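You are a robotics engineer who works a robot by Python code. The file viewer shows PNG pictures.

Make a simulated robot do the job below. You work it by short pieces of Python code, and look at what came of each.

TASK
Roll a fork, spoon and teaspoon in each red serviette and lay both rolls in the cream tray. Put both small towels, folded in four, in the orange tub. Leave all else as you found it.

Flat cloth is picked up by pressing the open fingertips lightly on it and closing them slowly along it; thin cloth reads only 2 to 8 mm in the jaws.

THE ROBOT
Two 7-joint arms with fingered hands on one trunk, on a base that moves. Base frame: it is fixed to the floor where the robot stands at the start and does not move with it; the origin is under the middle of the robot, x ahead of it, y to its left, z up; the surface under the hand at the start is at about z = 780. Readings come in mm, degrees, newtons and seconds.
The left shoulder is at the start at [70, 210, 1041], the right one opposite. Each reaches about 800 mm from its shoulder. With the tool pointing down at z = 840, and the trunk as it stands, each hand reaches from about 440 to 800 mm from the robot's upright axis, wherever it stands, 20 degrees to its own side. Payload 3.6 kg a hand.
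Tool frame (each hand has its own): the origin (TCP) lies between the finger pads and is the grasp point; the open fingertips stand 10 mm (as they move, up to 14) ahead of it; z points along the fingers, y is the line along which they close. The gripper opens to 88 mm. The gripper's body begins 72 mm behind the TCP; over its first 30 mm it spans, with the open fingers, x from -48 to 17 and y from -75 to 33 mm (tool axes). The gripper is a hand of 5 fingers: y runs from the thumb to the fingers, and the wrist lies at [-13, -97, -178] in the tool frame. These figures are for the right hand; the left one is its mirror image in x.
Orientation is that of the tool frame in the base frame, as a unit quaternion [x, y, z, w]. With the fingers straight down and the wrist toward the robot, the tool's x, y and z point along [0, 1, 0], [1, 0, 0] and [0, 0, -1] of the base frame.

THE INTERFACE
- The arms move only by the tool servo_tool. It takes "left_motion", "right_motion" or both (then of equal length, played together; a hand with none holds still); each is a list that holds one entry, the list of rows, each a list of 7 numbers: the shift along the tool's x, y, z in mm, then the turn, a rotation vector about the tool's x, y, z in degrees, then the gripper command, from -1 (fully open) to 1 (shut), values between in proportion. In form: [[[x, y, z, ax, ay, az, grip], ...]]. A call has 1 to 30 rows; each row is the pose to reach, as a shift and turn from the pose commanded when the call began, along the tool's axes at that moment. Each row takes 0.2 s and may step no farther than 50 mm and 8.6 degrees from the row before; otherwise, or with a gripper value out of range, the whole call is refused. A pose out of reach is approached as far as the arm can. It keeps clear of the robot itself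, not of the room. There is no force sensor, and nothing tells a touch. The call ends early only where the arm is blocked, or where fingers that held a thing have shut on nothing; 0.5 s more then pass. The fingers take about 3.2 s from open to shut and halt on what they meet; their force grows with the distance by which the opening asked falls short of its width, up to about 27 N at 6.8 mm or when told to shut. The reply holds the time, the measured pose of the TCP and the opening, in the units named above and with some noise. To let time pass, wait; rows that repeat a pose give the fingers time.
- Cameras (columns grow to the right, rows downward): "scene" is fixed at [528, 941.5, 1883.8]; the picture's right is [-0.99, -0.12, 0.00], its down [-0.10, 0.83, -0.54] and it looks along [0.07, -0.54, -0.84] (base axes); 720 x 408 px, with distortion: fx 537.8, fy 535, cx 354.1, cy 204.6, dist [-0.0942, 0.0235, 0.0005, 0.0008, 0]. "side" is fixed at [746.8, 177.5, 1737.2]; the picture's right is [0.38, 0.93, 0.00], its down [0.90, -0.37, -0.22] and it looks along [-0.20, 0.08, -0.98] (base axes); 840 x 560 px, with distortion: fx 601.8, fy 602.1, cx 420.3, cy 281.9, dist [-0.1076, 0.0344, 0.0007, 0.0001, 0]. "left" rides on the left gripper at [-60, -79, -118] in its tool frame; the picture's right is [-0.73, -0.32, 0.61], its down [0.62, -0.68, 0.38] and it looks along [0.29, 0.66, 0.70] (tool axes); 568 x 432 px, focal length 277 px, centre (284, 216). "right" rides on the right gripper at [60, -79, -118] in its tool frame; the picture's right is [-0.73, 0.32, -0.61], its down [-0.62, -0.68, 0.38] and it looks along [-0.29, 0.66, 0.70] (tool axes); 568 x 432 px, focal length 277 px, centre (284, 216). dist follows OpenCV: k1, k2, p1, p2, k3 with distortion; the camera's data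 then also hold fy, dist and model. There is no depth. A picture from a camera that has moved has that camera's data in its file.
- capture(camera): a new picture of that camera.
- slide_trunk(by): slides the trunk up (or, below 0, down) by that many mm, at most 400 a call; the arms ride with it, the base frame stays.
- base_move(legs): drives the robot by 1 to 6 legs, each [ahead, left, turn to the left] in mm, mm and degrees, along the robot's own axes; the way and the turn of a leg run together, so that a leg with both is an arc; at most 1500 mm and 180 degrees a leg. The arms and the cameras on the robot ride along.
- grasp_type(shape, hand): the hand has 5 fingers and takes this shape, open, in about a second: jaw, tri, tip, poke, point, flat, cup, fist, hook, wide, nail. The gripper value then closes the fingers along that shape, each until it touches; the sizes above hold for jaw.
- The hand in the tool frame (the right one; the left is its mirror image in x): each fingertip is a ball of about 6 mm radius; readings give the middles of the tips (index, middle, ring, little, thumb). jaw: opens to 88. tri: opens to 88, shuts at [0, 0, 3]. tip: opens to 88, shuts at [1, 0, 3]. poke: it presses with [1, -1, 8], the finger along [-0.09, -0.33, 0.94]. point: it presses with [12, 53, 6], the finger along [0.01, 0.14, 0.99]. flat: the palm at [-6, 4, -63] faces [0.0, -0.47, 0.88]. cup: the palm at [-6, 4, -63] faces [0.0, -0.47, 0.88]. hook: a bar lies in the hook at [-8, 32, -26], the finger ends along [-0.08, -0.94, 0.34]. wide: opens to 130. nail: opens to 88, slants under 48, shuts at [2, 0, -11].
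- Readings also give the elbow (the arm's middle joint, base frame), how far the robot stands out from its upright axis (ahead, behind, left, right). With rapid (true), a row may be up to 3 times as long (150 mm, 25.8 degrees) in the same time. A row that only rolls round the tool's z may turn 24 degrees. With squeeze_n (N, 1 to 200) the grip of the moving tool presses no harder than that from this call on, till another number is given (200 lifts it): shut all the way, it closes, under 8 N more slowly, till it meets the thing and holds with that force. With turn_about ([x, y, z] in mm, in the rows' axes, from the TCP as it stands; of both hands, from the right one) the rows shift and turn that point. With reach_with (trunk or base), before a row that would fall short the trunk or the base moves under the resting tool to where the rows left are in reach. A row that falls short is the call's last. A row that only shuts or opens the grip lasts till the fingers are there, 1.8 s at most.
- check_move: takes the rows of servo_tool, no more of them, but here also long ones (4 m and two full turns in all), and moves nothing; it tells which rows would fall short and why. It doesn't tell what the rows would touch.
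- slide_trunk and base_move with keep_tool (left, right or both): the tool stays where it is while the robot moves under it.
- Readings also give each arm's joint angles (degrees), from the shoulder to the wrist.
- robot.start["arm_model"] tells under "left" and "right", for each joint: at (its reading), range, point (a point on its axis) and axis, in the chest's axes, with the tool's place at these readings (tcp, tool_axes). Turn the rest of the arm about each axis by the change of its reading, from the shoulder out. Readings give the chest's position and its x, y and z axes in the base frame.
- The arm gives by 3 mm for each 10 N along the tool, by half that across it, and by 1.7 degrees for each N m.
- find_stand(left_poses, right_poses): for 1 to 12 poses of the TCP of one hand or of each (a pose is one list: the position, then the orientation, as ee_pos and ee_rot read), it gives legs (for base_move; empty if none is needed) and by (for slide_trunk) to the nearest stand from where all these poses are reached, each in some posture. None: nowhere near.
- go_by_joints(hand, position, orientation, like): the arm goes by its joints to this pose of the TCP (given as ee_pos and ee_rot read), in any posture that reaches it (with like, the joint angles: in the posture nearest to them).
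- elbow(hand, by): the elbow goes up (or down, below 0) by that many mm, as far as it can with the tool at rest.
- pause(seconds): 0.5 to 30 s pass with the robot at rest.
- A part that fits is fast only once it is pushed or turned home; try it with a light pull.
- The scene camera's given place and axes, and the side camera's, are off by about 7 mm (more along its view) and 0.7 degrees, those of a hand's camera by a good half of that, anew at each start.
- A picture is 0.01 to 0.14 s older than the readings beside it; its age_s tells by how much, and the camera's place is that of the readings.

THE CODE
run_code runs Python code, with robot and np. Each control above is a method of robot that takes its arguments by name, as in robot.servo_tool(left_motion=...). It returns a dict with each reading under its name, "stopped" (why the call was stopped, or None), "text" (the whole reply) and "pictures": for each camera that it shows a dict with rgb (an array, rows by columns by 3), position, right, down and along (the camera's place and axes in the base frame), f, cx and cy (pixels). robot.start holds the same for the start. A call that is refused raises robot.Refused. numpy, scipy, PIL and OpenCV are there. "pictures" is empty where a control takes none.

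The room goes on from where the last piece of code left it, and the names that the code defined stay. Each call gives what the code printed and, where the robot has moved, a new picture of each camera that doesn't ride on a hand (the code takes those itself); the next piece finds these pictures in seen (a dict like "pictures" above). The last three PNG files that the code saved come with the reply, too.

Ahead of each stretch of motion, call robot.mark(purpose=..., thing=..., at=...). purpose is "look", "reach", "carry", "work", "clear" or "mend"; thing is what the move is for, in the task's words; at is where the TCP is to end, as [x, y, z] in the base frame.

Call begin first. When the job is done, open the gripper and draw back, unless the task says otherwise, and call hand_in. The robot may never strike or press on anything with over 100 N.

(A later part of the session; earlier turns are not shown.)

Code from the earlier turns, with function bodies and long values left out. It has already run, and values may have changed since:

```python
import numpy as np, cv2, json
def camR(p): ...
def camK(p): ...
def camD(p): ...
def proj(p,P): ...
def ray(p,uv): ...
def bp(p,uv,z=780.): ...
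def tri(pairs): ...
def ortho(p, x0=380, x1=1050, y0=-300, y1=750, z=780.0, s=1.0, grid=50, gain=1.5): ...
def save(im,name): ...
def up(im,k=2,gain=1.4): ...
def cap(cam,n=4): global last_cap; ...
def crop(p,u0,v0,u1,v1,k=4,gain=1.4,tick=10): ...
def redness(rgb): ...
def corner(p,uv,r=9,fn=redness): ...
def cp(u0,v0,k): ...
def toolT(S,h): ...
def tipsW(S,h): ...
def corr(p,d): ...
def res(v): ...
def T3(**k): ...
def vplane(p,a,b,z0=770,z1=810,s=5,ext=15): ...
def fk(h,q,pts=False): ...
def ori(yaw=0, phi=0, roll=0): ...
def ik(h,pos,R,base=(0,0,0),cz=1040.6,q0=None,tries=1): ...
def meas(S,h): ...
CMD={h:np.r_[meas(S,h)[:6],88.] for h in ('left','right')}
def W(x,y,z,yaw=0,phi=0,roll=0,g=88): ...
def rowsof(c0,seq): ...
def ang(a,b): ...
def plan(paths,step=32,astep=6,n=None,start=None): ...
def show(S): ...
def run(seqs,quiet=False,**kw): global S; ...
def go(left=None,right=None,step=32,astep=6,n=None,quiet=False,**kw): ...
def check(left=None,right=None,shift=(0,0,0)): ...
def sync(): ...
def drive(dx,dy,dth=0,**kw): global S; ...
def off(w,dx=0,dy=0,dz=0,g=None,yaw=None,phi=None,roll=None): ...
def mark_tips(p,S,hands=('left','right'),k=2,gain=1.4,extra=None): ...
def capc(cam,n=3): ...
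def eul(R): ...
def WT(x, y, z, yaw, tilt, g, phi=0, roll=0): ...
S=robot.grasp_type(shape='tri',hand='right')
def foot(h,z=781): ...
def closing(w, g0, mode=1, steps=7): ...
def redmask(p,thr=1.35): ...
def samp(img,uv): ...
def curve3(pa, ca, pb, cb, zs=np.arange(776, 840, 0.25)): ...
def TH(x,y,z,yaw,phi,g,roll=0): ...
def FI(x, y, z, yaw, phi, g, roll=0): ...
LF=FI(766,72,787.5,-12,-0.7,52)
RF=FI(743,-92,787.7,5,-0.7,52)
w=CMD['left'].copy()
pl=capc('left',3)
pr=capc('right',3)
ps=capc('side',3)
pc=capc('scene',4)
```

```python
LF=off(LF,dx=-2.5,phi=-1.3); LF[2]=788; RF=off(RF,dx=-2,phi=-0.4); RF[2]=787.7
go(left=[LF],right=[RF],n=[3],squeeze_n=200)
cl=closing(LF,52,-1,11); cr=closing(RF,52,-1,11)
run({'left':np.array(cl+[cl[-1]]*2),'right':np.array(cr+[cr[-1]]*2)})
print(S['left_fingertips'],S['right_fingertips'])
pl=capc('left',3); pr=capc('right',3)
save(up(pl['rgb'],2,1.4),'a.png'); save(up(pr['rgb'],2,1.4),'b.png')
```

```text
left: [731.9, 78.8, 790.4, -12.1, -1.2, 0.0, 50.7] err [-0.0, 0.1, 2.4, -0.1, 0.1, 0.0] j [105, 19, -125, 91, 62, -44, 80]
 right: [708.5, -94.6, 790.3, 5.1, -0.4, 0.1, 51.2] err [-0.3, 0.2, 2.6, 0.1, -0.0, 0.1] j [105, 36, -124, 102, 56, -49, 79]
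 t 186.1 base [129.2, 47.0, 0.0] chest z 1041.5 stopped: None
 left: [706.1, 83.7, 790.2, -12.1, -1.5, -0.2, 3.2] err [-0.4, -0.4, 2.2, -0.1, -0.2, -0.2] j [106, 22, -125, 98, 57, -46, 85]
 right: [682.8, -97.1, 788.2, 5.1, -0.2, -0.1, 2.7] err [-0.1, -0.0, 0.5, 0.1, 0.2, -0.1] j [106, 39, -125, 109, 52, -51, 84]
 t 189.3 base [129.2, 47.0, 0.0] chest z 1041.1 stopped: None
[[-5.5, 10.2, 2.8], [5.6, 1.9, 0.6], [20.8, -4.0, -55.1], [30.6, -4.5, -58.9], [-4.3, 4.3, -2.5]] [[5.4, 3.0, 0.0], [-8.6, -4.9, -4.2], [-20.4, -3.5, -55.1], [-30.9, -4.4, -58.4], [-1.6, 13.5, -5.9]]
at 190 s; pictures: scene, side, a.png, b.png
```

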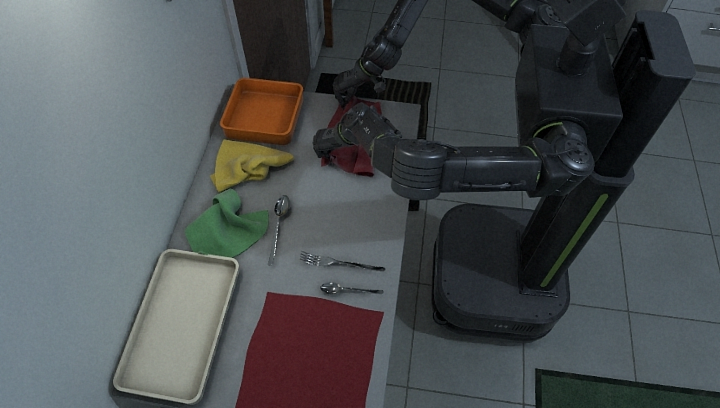

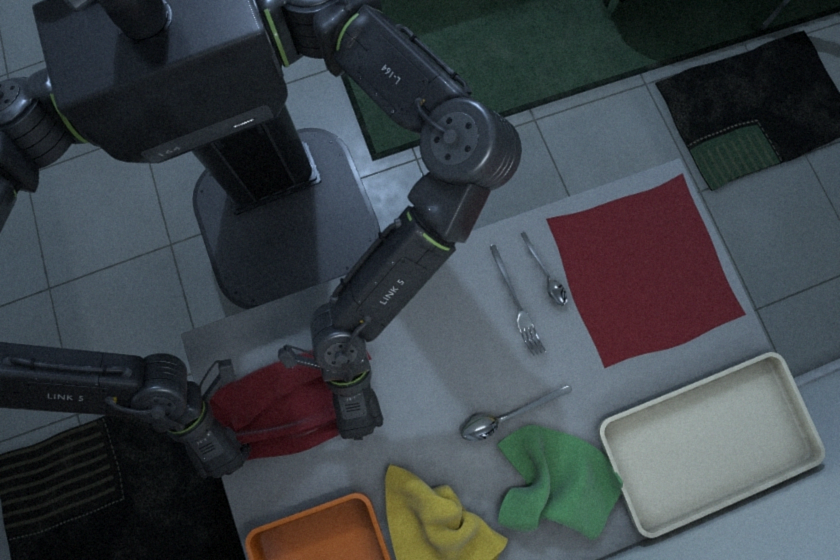

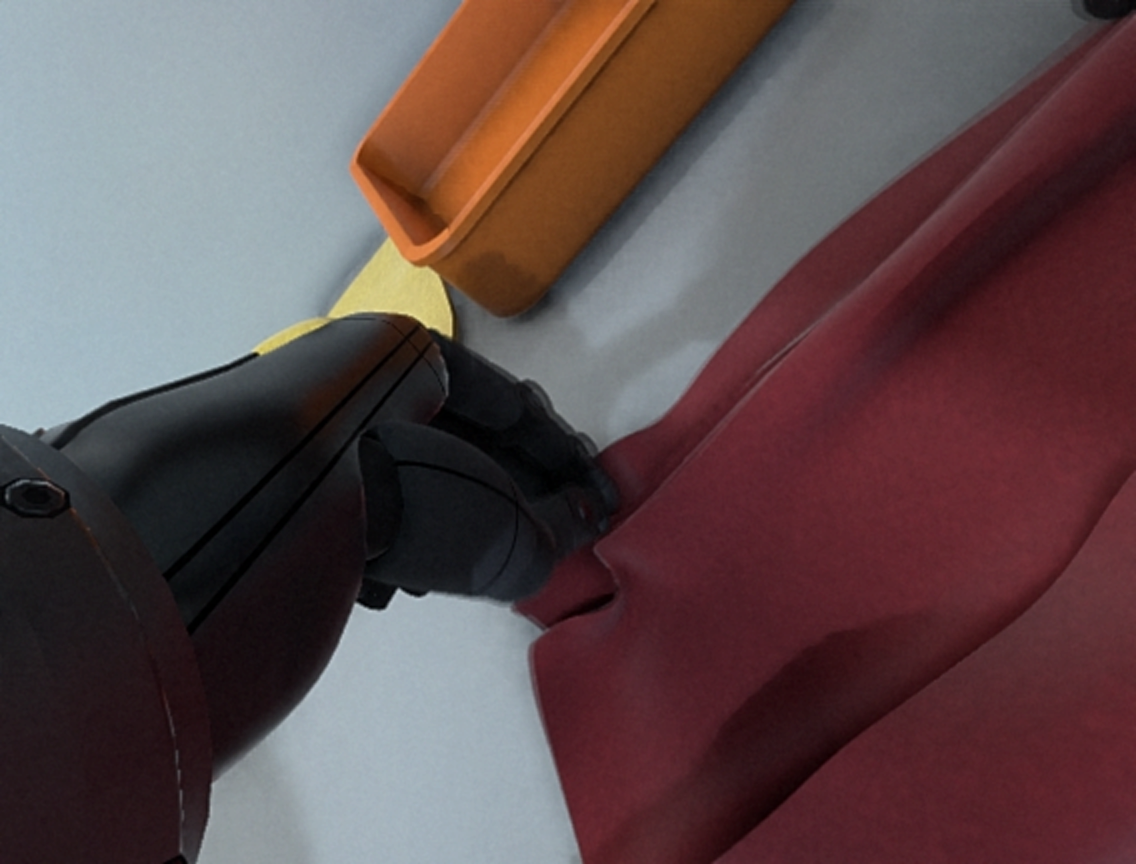

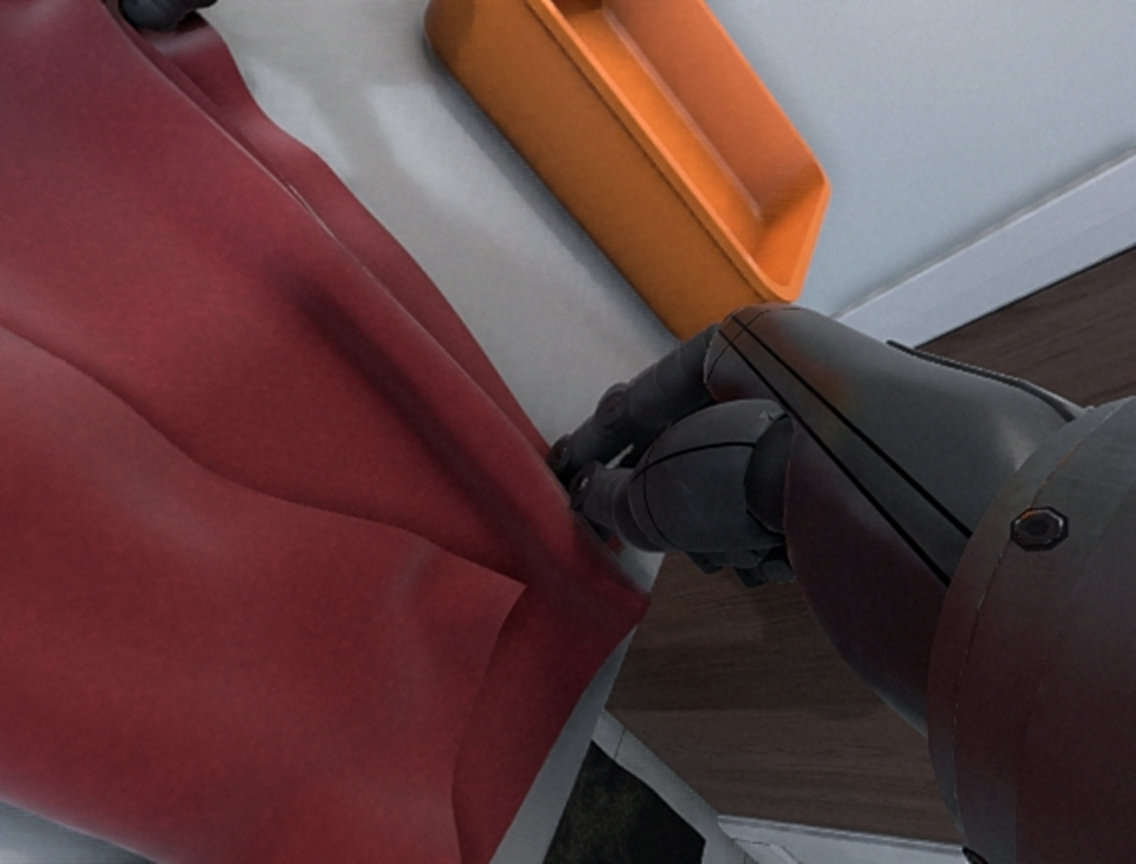

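```python
pl=capc('left',1); pr=capc('right',1); ps=capc('side',3); pc=capc('scene',3)
save(np.hstack([crop(pl,230,190,360,340,5,2.0),crop(pr,230,190,360,340,5,2.0)]),'a.png')
save(crop(pc,300,80,400,190,9,1.8),'b.png'); save(ortho(ps,520,800,-170,180,790,3,20),'c.png')
```

```text
at 193 s; pictures: a.png, b.png, c.png
```

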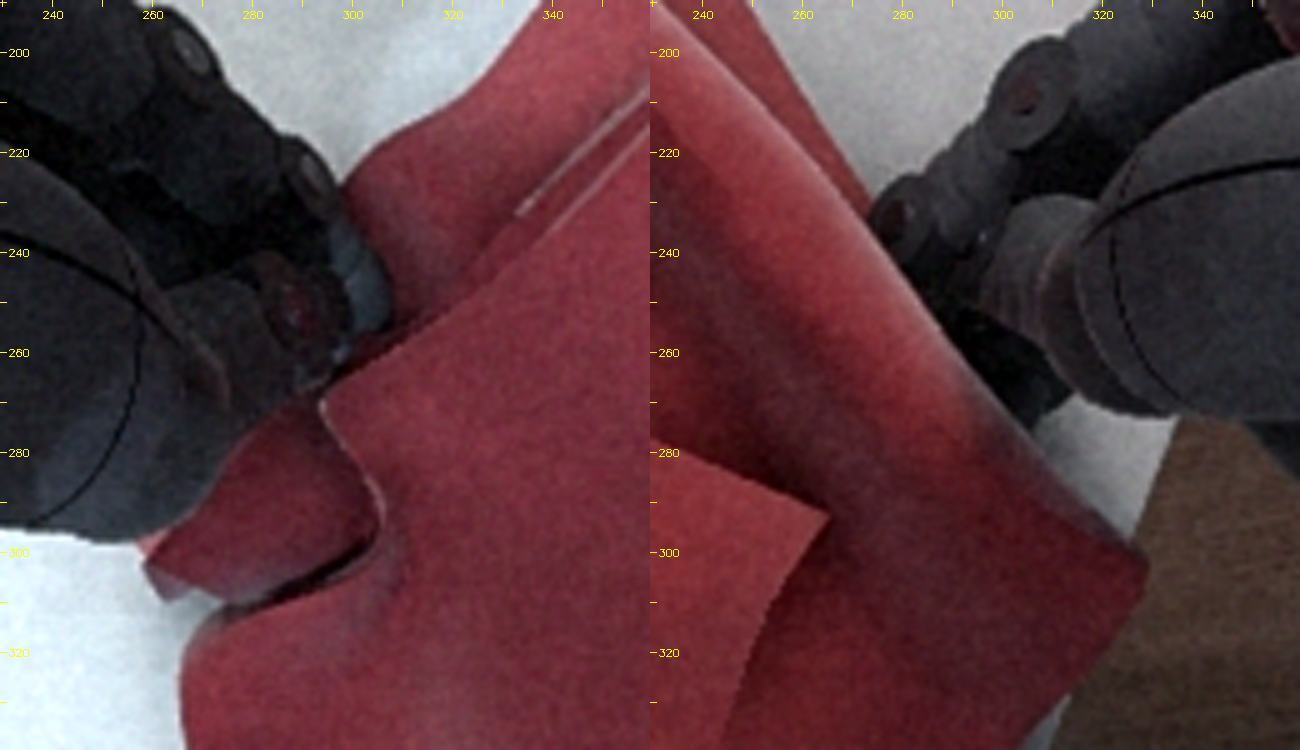

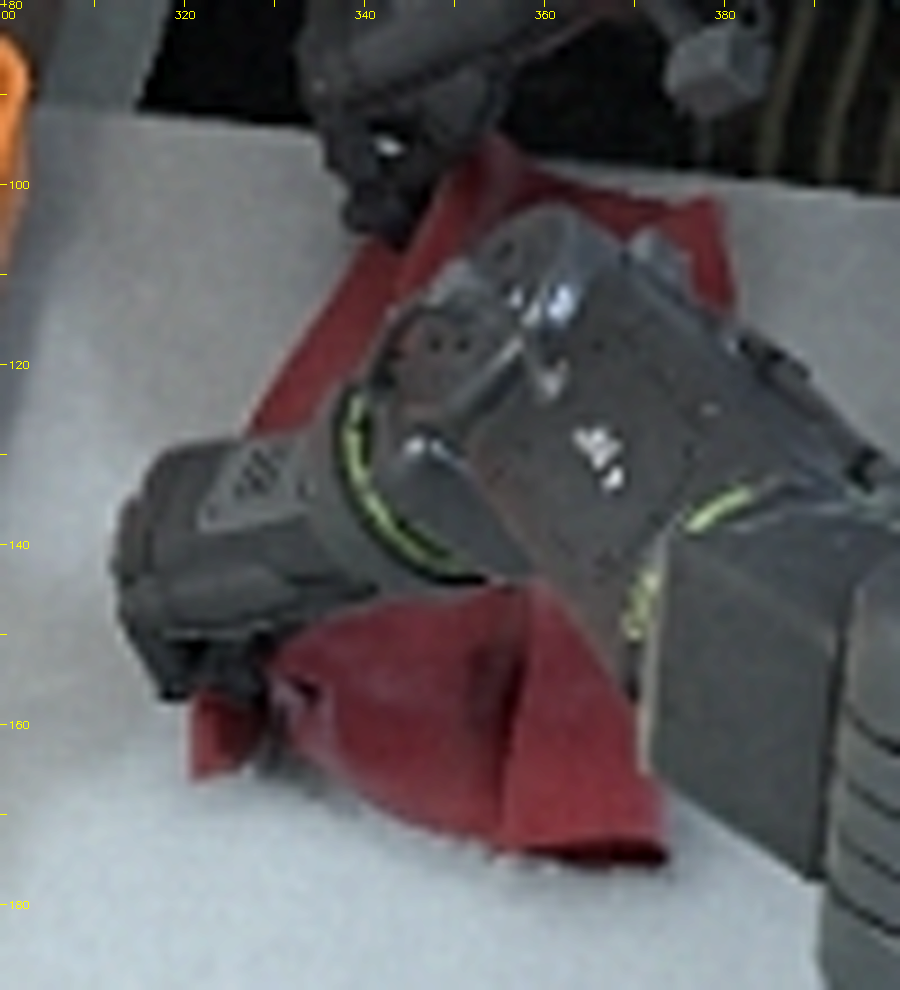

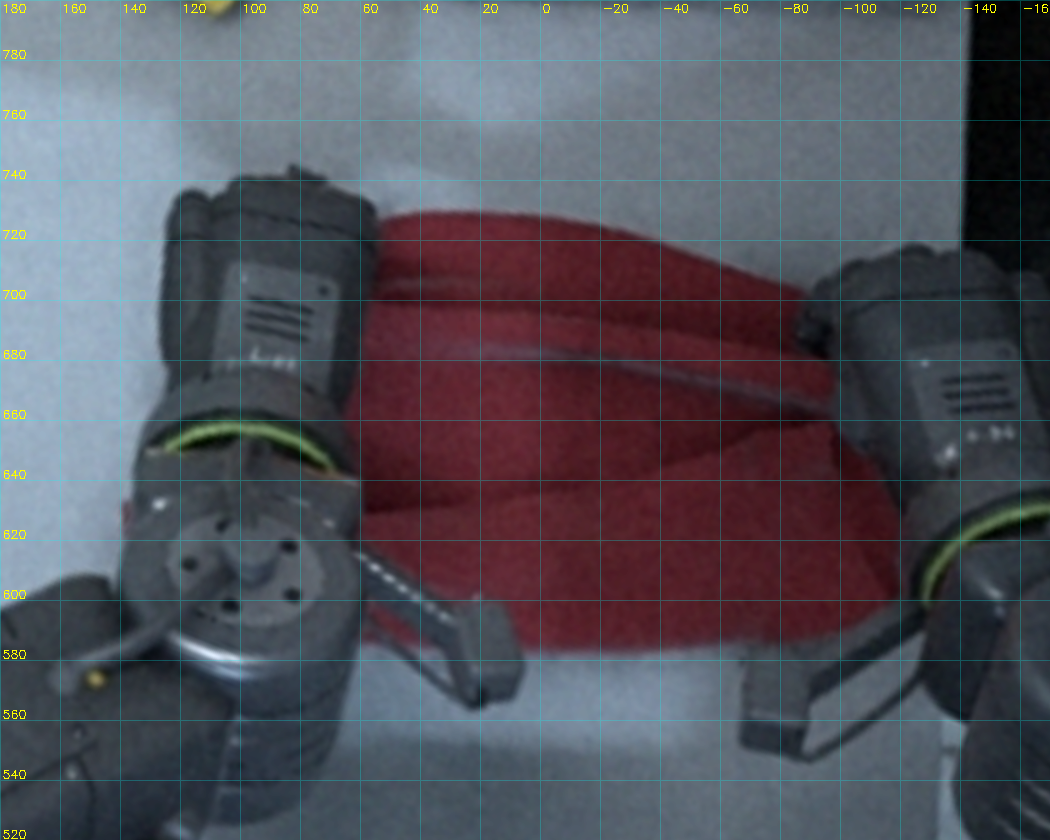

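```python
robot.mark(purpose='work',thing='red serviette',at=[580,84,812])
l=CMD['left'].copy(); r=CMD['right'].copy()
try:
    go(left=[off(l,dx=-1,dz=8),off(l,dx=-5,dz=24)],right=[off(r,dx=-1,dz=8),off(r,dx=-5,dz=24)],step=7,squeeze_n=8)
except Exception as e: print(e)
print(S['left_fingertips'],S['right_fingertips'])
pl=capc('left',1); pr=capc('right',1)
save(up(pl['rgb'],2,1.4),'a.png'); save(up(pr['rgb'],2,1.4),'b.png')
```

```text
time_s: 193.9
left_ee_pos: [705.8, 83.7, 792.8]
left_ee_rot: [0.778, 0.629, 0.008, 0.009]
left_grip_width: 0.0
left_shape: tri
left_fingertips: [[-7.5, 2.0, 1.1], [8.7, -2.5, -1.9], [20.8, -4.0, -55.1], [30.6, -4.5, -58.9], [-1.7, 14.7, -4.7]]
left_joint angles: [106.4, 22.1, -124.7, 98.6, 57.1, -46.8, 84.7]
left_elbow: [487.0, 346.0, 1108.0]
right_ee_pos: [682.6, -97.5, 792.2]
right_ee_rot: [0.675, 0.738, 0.002, 0.002]
right_grip_width: 0.0
right_shape: tri
right_fingertips: [[7.1, -0.3, 2.4], [-9.0, -8.5, -1.5], [-20.4, -3.5, -55.1], [-30.7, -5.3, -59.8], [0.0, 13.7, -3.8]]
right_joint angles: [106.8, 39.3, -124.6, 109.4, 52.7, -51.2, 83.5]
right_elbow: [445.0, -343.0, 1097.9]
left joints allow a turn about the tool's z of: [30.0, -90.0]
right joints allow a turn about the tool's z of: [100.0, -30.0]
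trunk travel left (down, up): [-577.0, 363.0]
robot x, y, heading: [129.2, 47.0, 0.0]
stands out: [610.0, 270.0, 380.0, 460.0]
chest position: [133.1, 43.7, 1041.0]
chest axes: [[1.0, -0.0034, -0.0033], [0.0034, 1.0, 0.0004], [0.0033, -0.0004, 1.0]]
stopped in row 2 (right hand): the held thing left the tool; the commanded pose is now the measured one
stopped
[[-7.5, 2.0, 1.1], [8.7, -2.5, -1.9], [20.8, -4.0, -55.1], [30.6, -4.5, -58.9], [-1.7, 14.7, -4.7]] [[7.1, -0.3, 2.4], [-9.0, -8.5, -1.5], [-20.4, -3.5, -55.1], [-30.7, -5.3, -59.8], [0.0, 13.7, -3.8]]
at 194 s; pictures: scene, side, a.png, b.png
```

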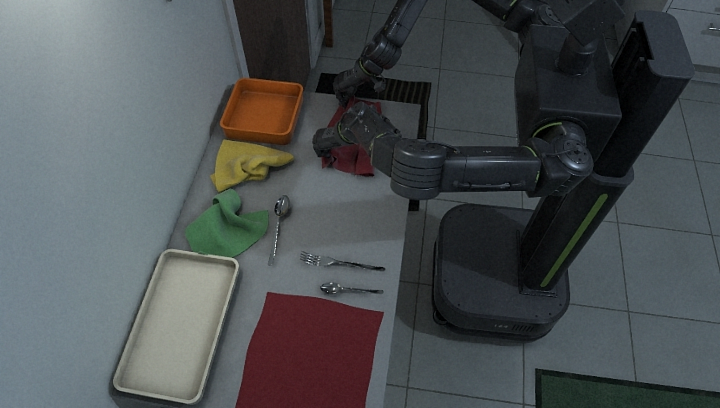

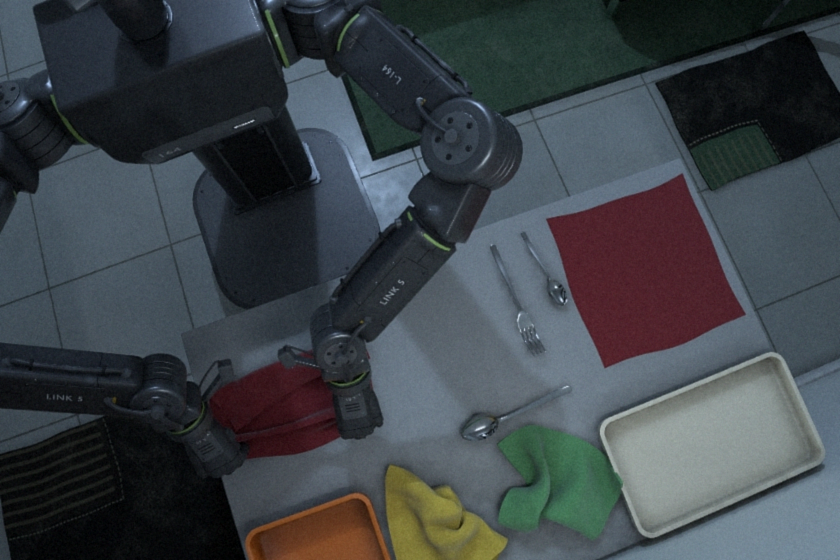

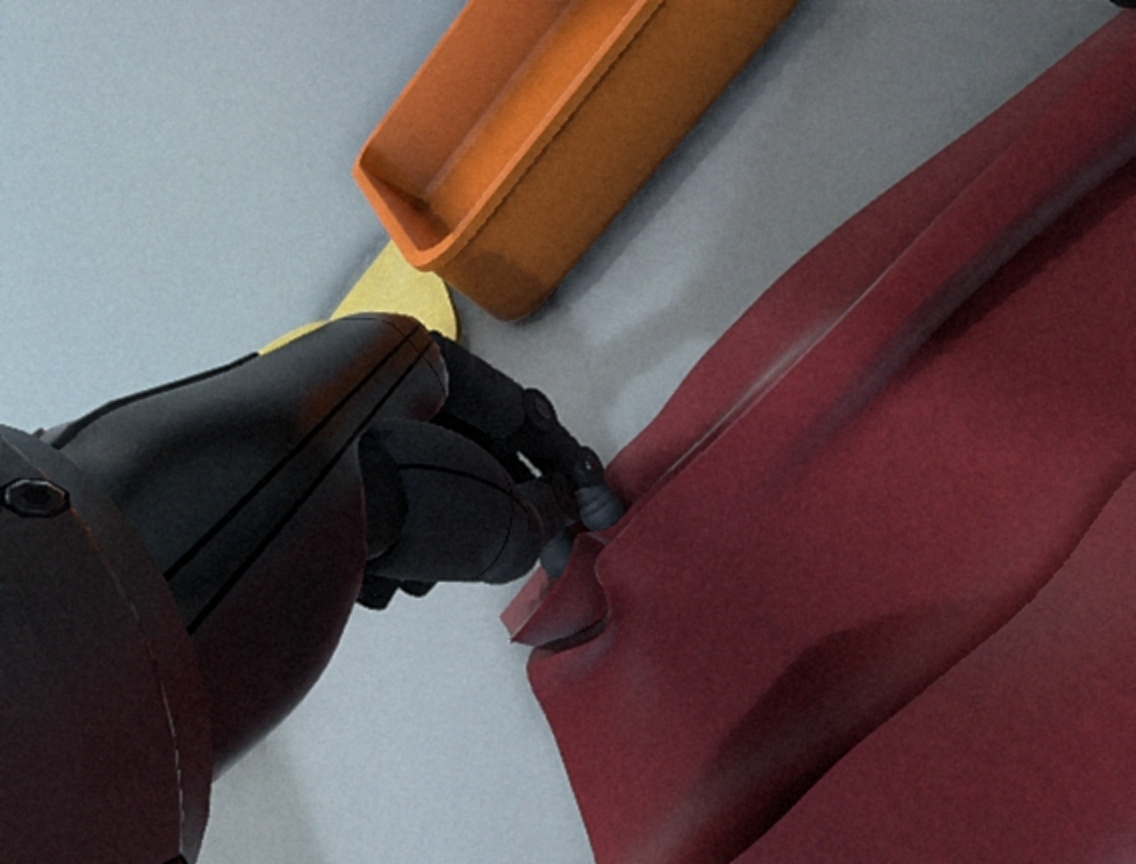

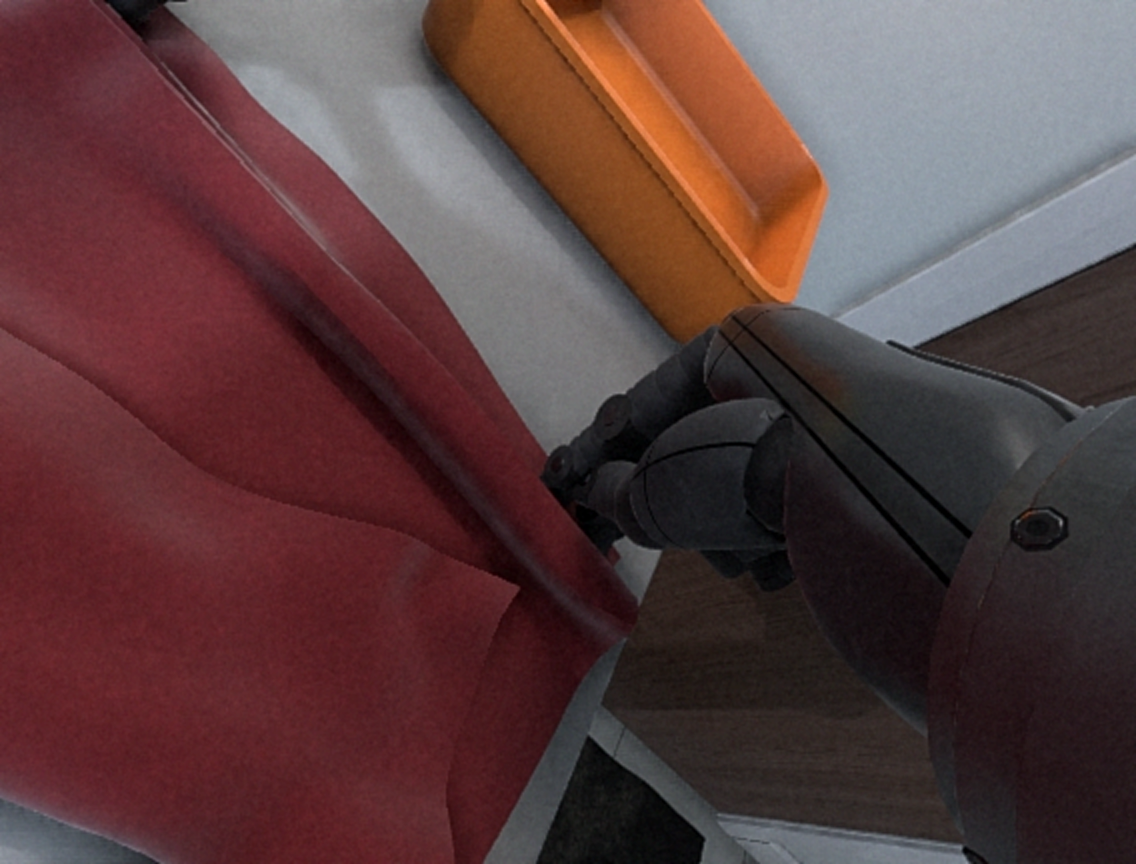

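```python
robot.mark(purpose='mend',thing='red serviette',at=[695,78,822])
l=CMD['left'].copy(); r=CMD['right'].copy()
go(left=[off(l,dx=2,dz=20),W(698,76,822,-12,-1,0,40)],right=[off(r,dx=2,dz=20),W(674,-92,822,5,-1,0,40)],n=[2,7],squeeze_n=4)
print(S['left_fingertips'],S['right_fingertips'])
pl=capc('left',2); pr=capc('right',2); ps=capc('side',3)
save(up(pl['rgb'],2,1.4),'a.png'); save(up(pr['rgb'],2,1.4),'b.png'); save(ortho(ps,520,800,-170,180,790,3,20),'c.png')
```

```text
left: [698.6, 75.8, 822.2, -12.1, -0.8, -0.2, 39.4] err [0.6, -0.2, 0.2, -0.1, 0.2, -0.2] j [110, 22, -122, 100, 62, -49, 82]
 right: [674.3, -91.7, 821.7, 5.1, -0.8, -0.0, 35.7] err [0.3, 0.3, -0.3, 0.1, 0.2, -0.0] j [110, 40, -123, 113, 56, -54, 83]
 t 196.7 base [129.2, 47.0, 0.0] chest z 1041.1 stopped: None
[[-8.3, 25.5, 3.6], [8.0, 26.3, 3.2], [21.0, -6.1, -47.2], [31.2, -7.3, -51.9], [-0.6, -26.9, 1.5]] [[9.0, 26.1, 3.2], [-7.8, 26.3, 2.5], [-20.6, -5.3, -47.9], [-31.3, -7.3, -53.3], [-2.2, -26.1, 3.2]]
at 197 s; pictures: scene, side, a.png, b.png, c.png
```

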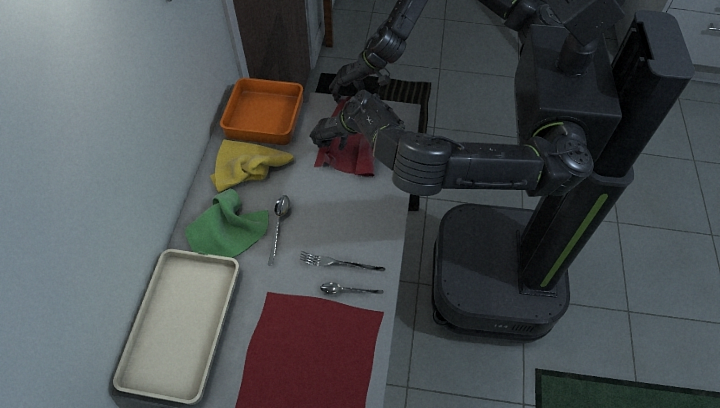

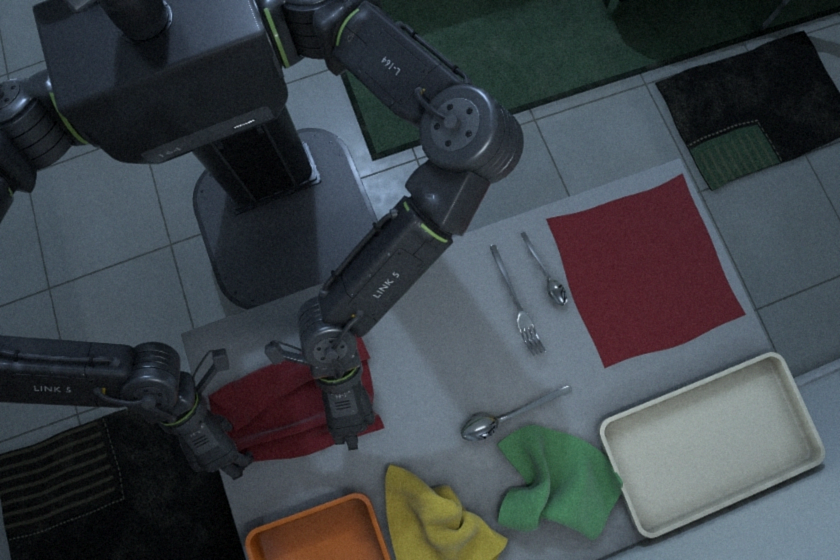

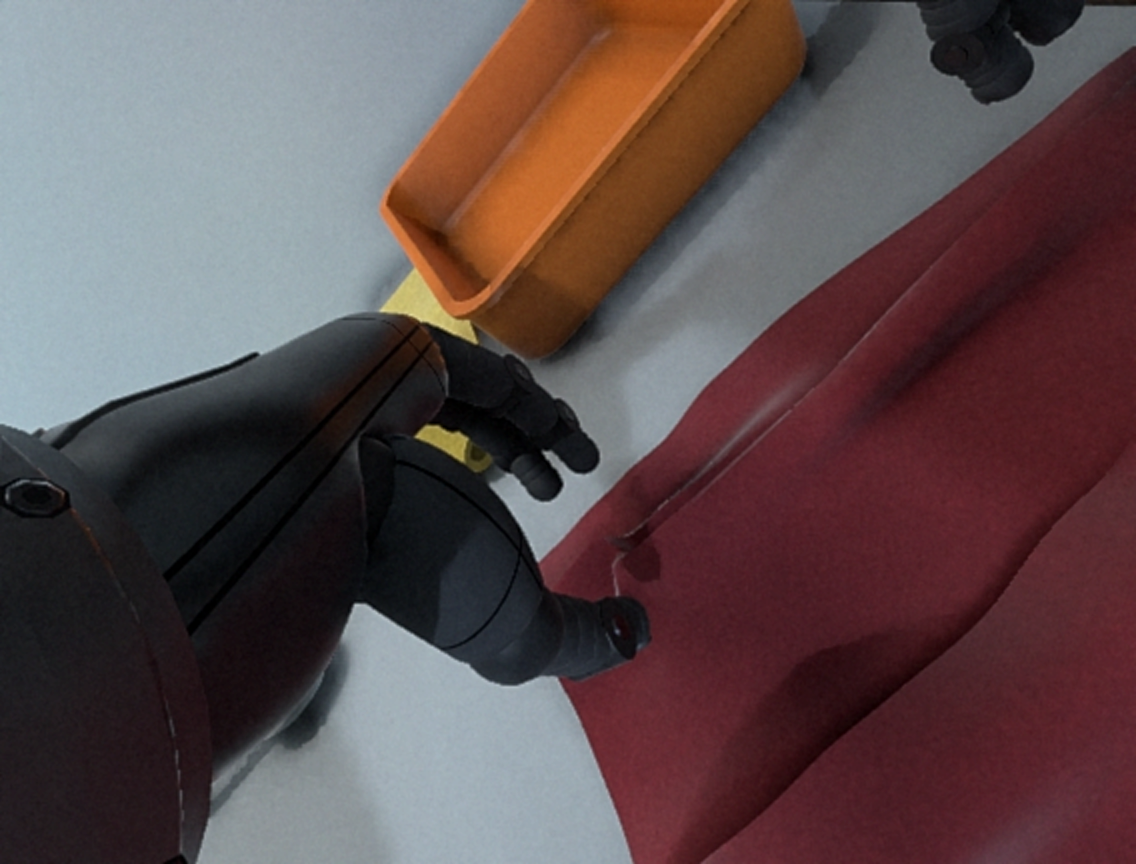

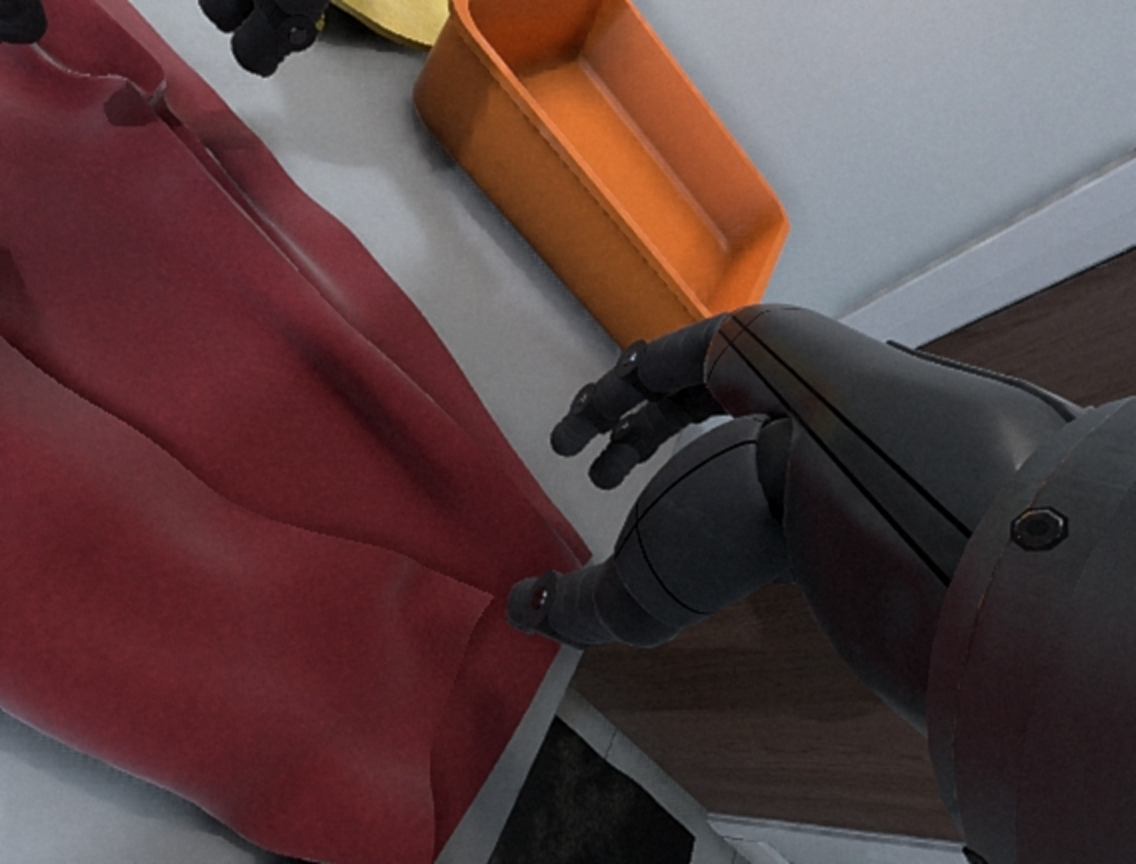

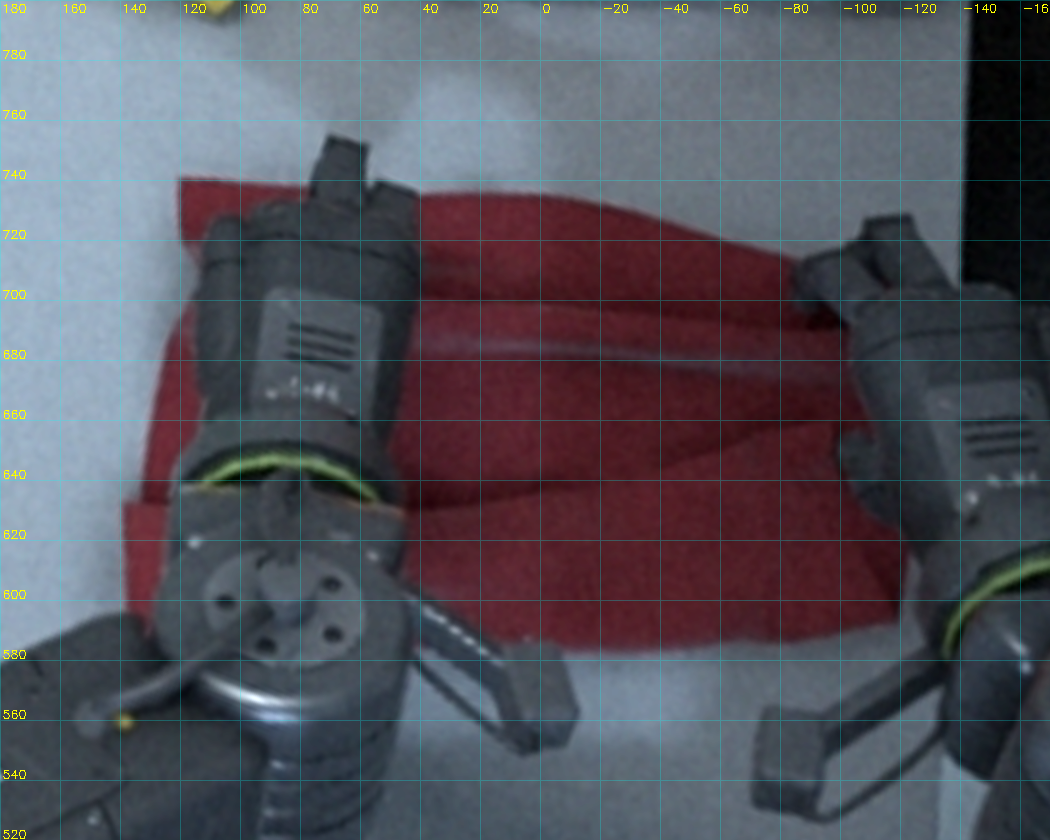

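```python
cL=np.array([(620,555),(700,490),(790,410),(870,330),(960,235),(1040,160)])/2
cR=np.array([(160,118),(230,200),(300,272),(360,335),(440,410),(520,500),(575,565)])/2
curve3(pl,cL,pr,cR,np.arange(780,820,.25)); print()
P=np.array([[699,40,790],[698,0,790],[694,-40,790],[690,-90,790]]); cS=proj(ps,P)
curve3(ps,cS,pr,cR,np.arange(780,820,.25)); print(); curve3(ps,cS,pl,cL,np.arange(780,820,.25))
print(tri([(pl,(308,279)),(pr,(64,41))]),tri([(pl,(306,271)),(pr,(82,42))]))
save(np.hstack([crop(pl,260,220,380,330,6,2.0),crop(pr,10,0,130,110,6,2.0)]),'a.png')
save(crop(capc('scene',3),300,80,400,190,9,1.8),'b.png')
```

```text
[310.  277.5] [712.4  83.3 780. ] 12.2 780.0 781.25
[350. 245.] [701.5  46.9 788.5] 0.1 780.25 797.0
[395. 205.] [692.8  12.  796.5] 0.1 791.0 801.75
[435. 165.] [694.7 -19.9 791.5] 0.1 786.25 796.0
[480.  117.5] [699.1 -58.5 784. ] 0.0 780.0 792.25
[520.  80.] [699.1 -88.5 780.2] 0.7 780.0 788.5

[325.61757522 421.6094958 ] [699.1  40.1 790.5] 0.2 789.5 791.5
[301.24886391 430.75911739] [698.   -0.3 788.2] 0.2 787.25 789.5
[276.22272038 438.02541136] [694.2 -39.4 792.2] 0.1 791.25 793.25
[245.22749328 447.64845909] [690.1 -89.7 791. ] 0.1 789.75 792.0

[325.61757522 421.6094958 ] [699.1  40.2 791.2] 0.1 790.0 792.25
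[301.24886391 430.75911739] [697.9  -0.4 787.5] 0.2 786.25 788.5
[276.22272038 438.02541136] [694.2 -39.4 792.2] 0.2 791.25 793.5
[245.22749328 447.64845909] [689.9 -90.7 787.5] 23.4 781.5 793.5
(array([705.94080974,  82.18832165, 789.73611708]), [np.float64(0.3204434949501204), np.float64(0.3204434949500905)]) (array([713.79740197,  79.93364663, 788.95170276]), [np.float64(1.2989731085258263), np.float64(1.2989731085257732)])
at 197 s; pictures: a.png, b.png
```

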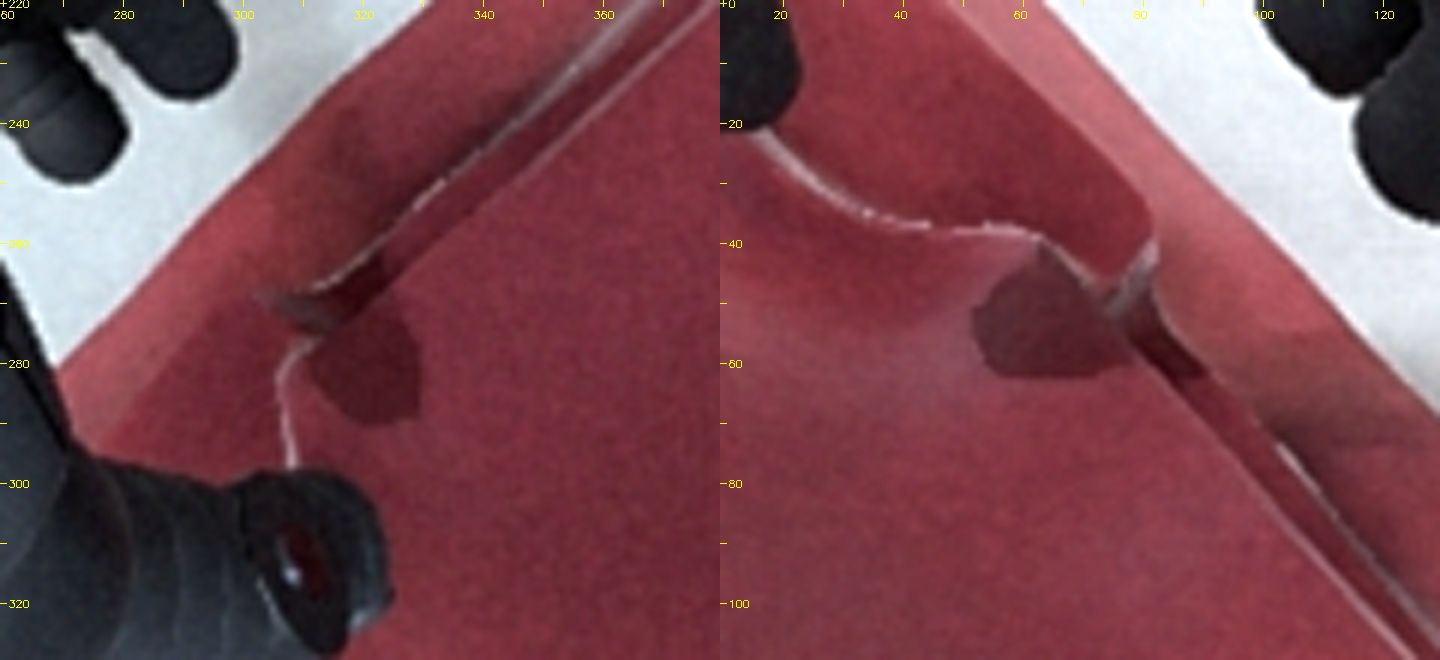

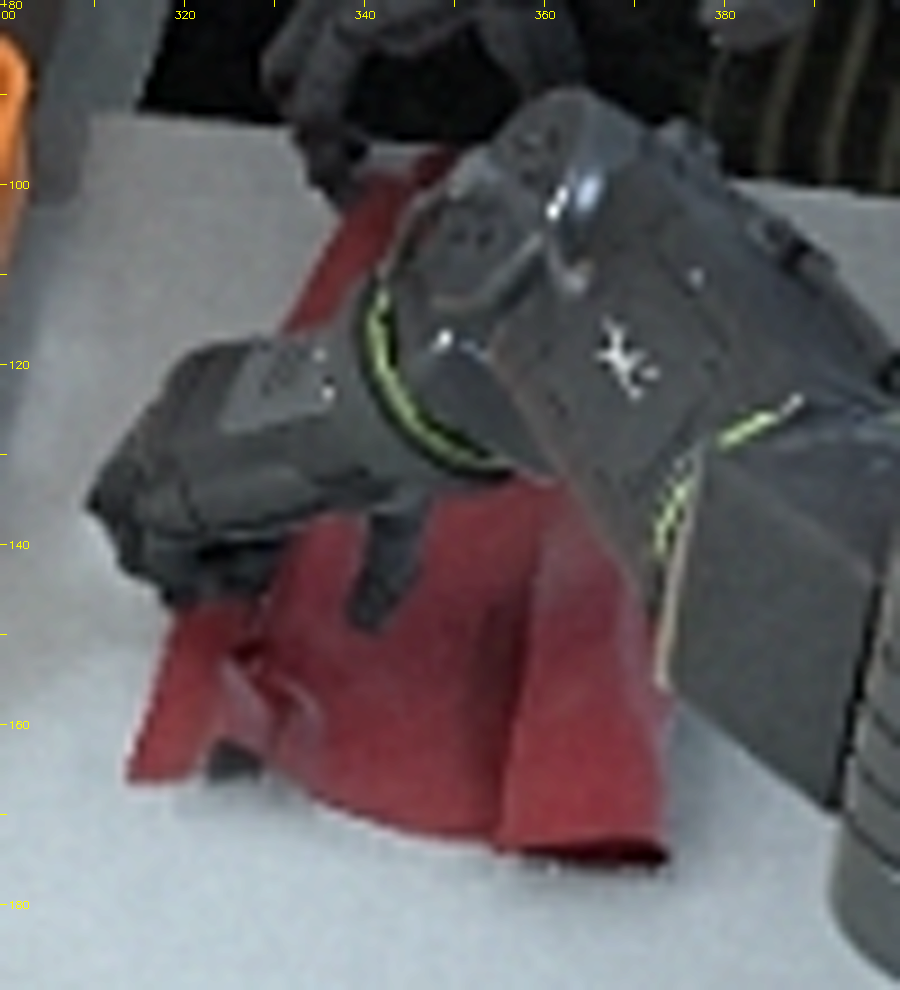

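```python
LF=W(702,72,788.8,-12,-2,0,38); RF=W(688,-83,788.6,6,-1,0,28)
go(left=[off(LF,dz=10),LF],right=[off(RF,dz=10),RF],n=[3,3],squeeze_n=4)
print(np.round(tipsW(S,'left')[[0,1,4]],1),np.round(tipsW(S,'right')[[0,1,4]],1))
cl=closing(LF,38,-0.6,8)[:5]; cr=closing(RF,28,-0.6,10)[:5]
run({'left':np.array(cl),'right':np.array([cr[0],cr[1],cr[2],cr[3],cr[4]])})
print(S['left_fingertips'],S['right_fingertips'])
pl=capc('left',1); pr=capc('right',1)
save(np.hstack([crop(pl,230,180,360,340,5,2.0),crop(pr,220,180,350,340,5,2.0)]),'a.png')
save(np.hstack([crop(pl,440,0,568,120,5,2.0),crop(pr,10,0,140,120,5,2.0)]),'b.png')
```

```text
left: [701.3, 71.8, 790.9, -12.1, -1.7, -0.2, 39.4] err [-0.7, -0.2, 2.1, -0.1, 0.3, -0.2] j [106, 21, -124, 99, 56, -48, 87]
 right: [687.7, -82.7, 790.6, 5.8, -1.1, 0.1, 26.2] err [-0.3, 0.3, 2.0, -0.2, -0.1, 0.1] j [106, 37, -124, 108, 52, -51, 84]
 t 198.5 base [129.2, 47.0, 0.0] chest z 1040.8 stopped: None
[[724.1  59.7 788.1]
 [727.   74.5 788. ]
 [675.4  77.4 787.7]] [[706.9 -72.6 787.6]
 [707.1 -88.  786.7]
 [668.3 -85.2 788.2]]
 left: [694.8, 74.0, 790.0, -12.1, -1.9, -0.0, 21.1] err [-0.2, 0.5, 1.2, -0.1, 0.1, -0.0] j [106, 22, -124, 101, 54, -49, 88]
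 right: [684.0, -83.4, 789.4, 5.8, -1.1, 0.1, 20.2] err [0.2, 0.0, 0.8, -0.2, -0.1, 0.1] j [106, 37, -124, 109, 51, -52, 85]
 t 200.1 base [129.2, 47.0, 0.0] chest z 1040.6 stopped: None
[[-6.8, 16.1, 3.3], [8.0, 14.0, 3.2], [21.5, -5.0, -51.6], [32.3, -6.2, -56.0], [0.5, -12.6, 2.0]] [[7.0, 14.2, 1.9], [-6.8, 13.5, 2.2], [-21.6, -4.5, -51.6], [-30.1, -6.0, -57.1], [-0.2, -11.4, 0.3]]
at 200 s; pictures: scene, side, a.png, b.png
```

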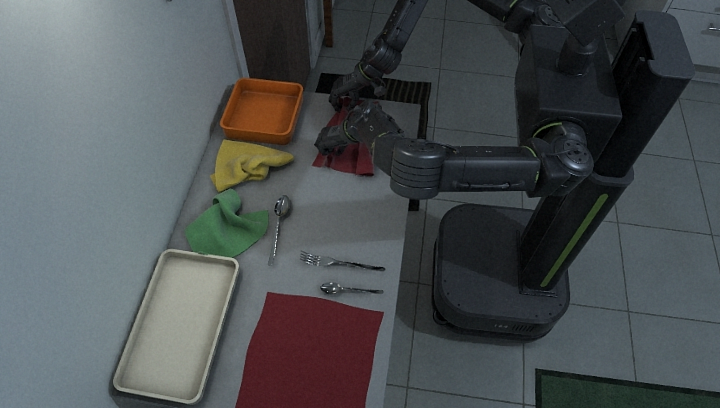

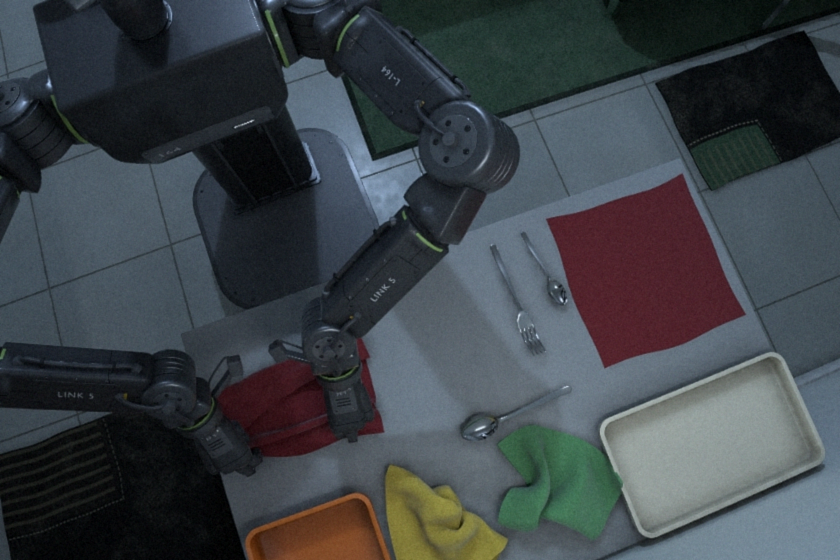

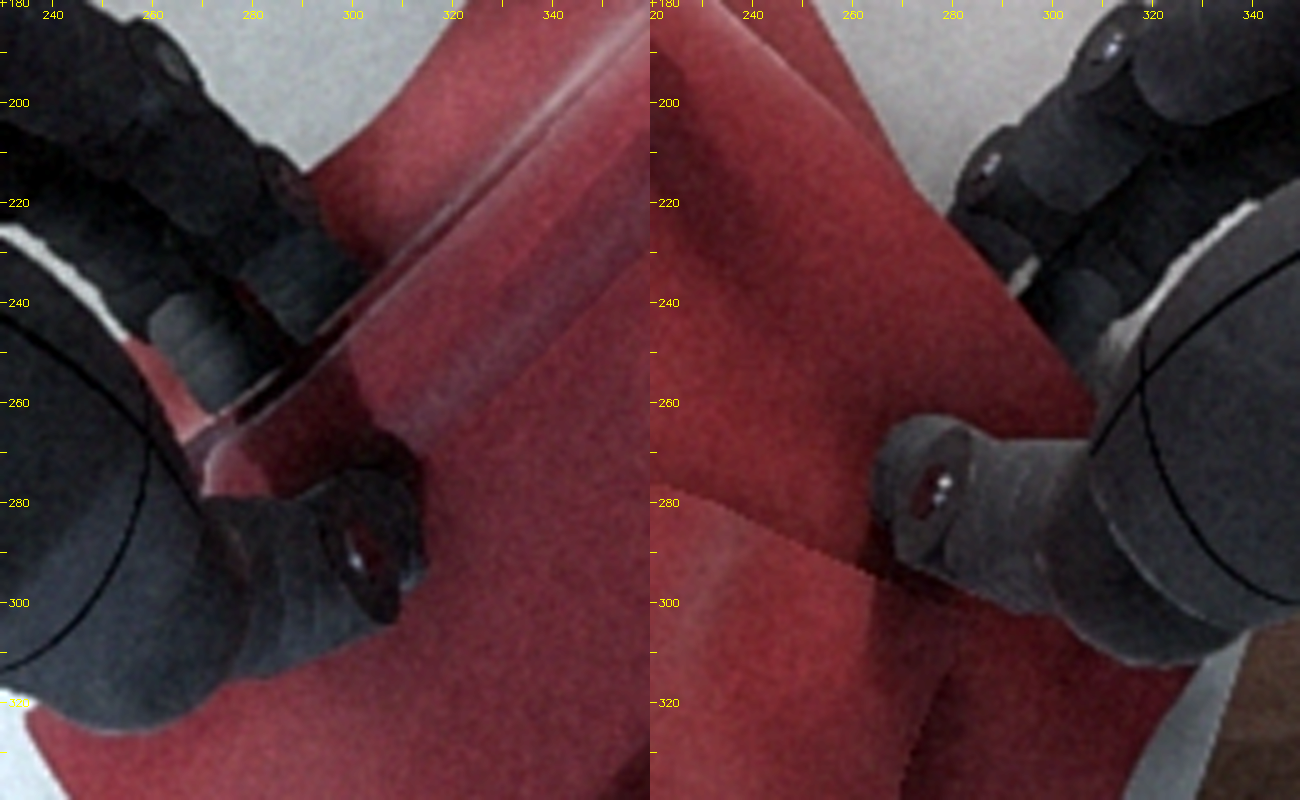

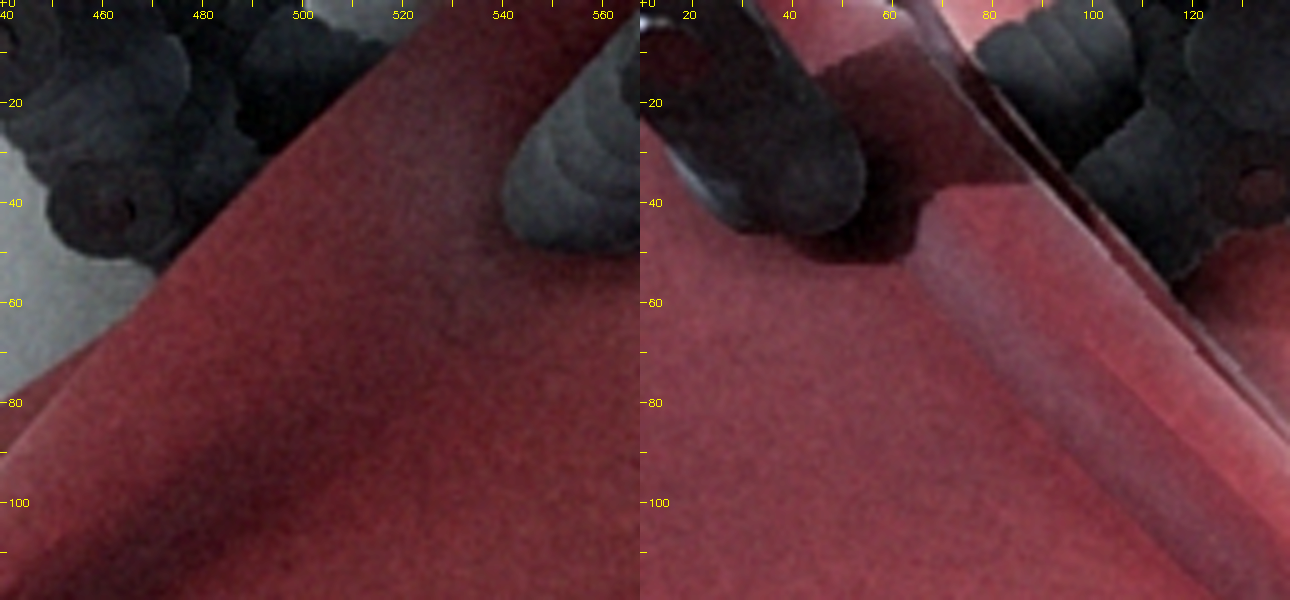

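```python
l=CMD['left'].copy(); r=CMD['right'].copy()
go(left=[off(l,dx=-2,dz=0.5,phi=-5,g=8),off(l,dx=-4,dz=1,phi=-8,g=0),off(l,dx=-4,dz=1,phi=-8,g=0)],right=[off(r,dx=-2,dz=0.5,phi=-4,g=8),off(r,dx=-4,dz=1,phi=-7,g=0),off(r,dx=-4,dz=1,phi=-7,g=0)],n=[2,2,3])
print(S['left_fingertips'],S['right_fingertips'])
pl=capc('left',1); pr=capc('right',1)
save(np.hstack([crop(pl,230,180,360,340,5,2.0),crop(pr,220,180,350,340,5,2.0)]),'a.png')
save(np.hstack([crop(pl,440,0,568,120,5,2.0),crop(pr,10,0,140,120,5,2.0)]),'b.png')
```

```text
left: [690.5, 73.7, 790.0, -12.1, -7.9, -0.2, 10.4] err [-0.5, 0.2, 0.2, -0.1, 0.1, -0.2] j [105, 23, -124, 106, 42, -52, 98]
 right: [679.6, -83.3, 789.9, 5.7, -6.9, 0.2, 15.8] err [-0.2, 0.1, 0.3, -0.3, 0.1, 0.2] j [104, 40, -123, 114, 40, -54, 92]
 t 202.1 base [129.2, 47.0, 0.0] chest z 1040.5 stopped: None
[[-6.1, 8.4, 2.8], [8.1, 8.8, 3.7], [21.5, -5.0, -51.6], [32.3, -6.2, -56.0], [-0.1, -5.7, 1.3]] [[6.4, 10.8, 2.0], [-6.5, 11.8, 2.3], [-21.6, -4.5, -51.6], [-30.1, -6.0, -57.1], [-0.3, -8.7, 1.1]]
at 202 s; pictures: scene, side, a.png, b.png
```

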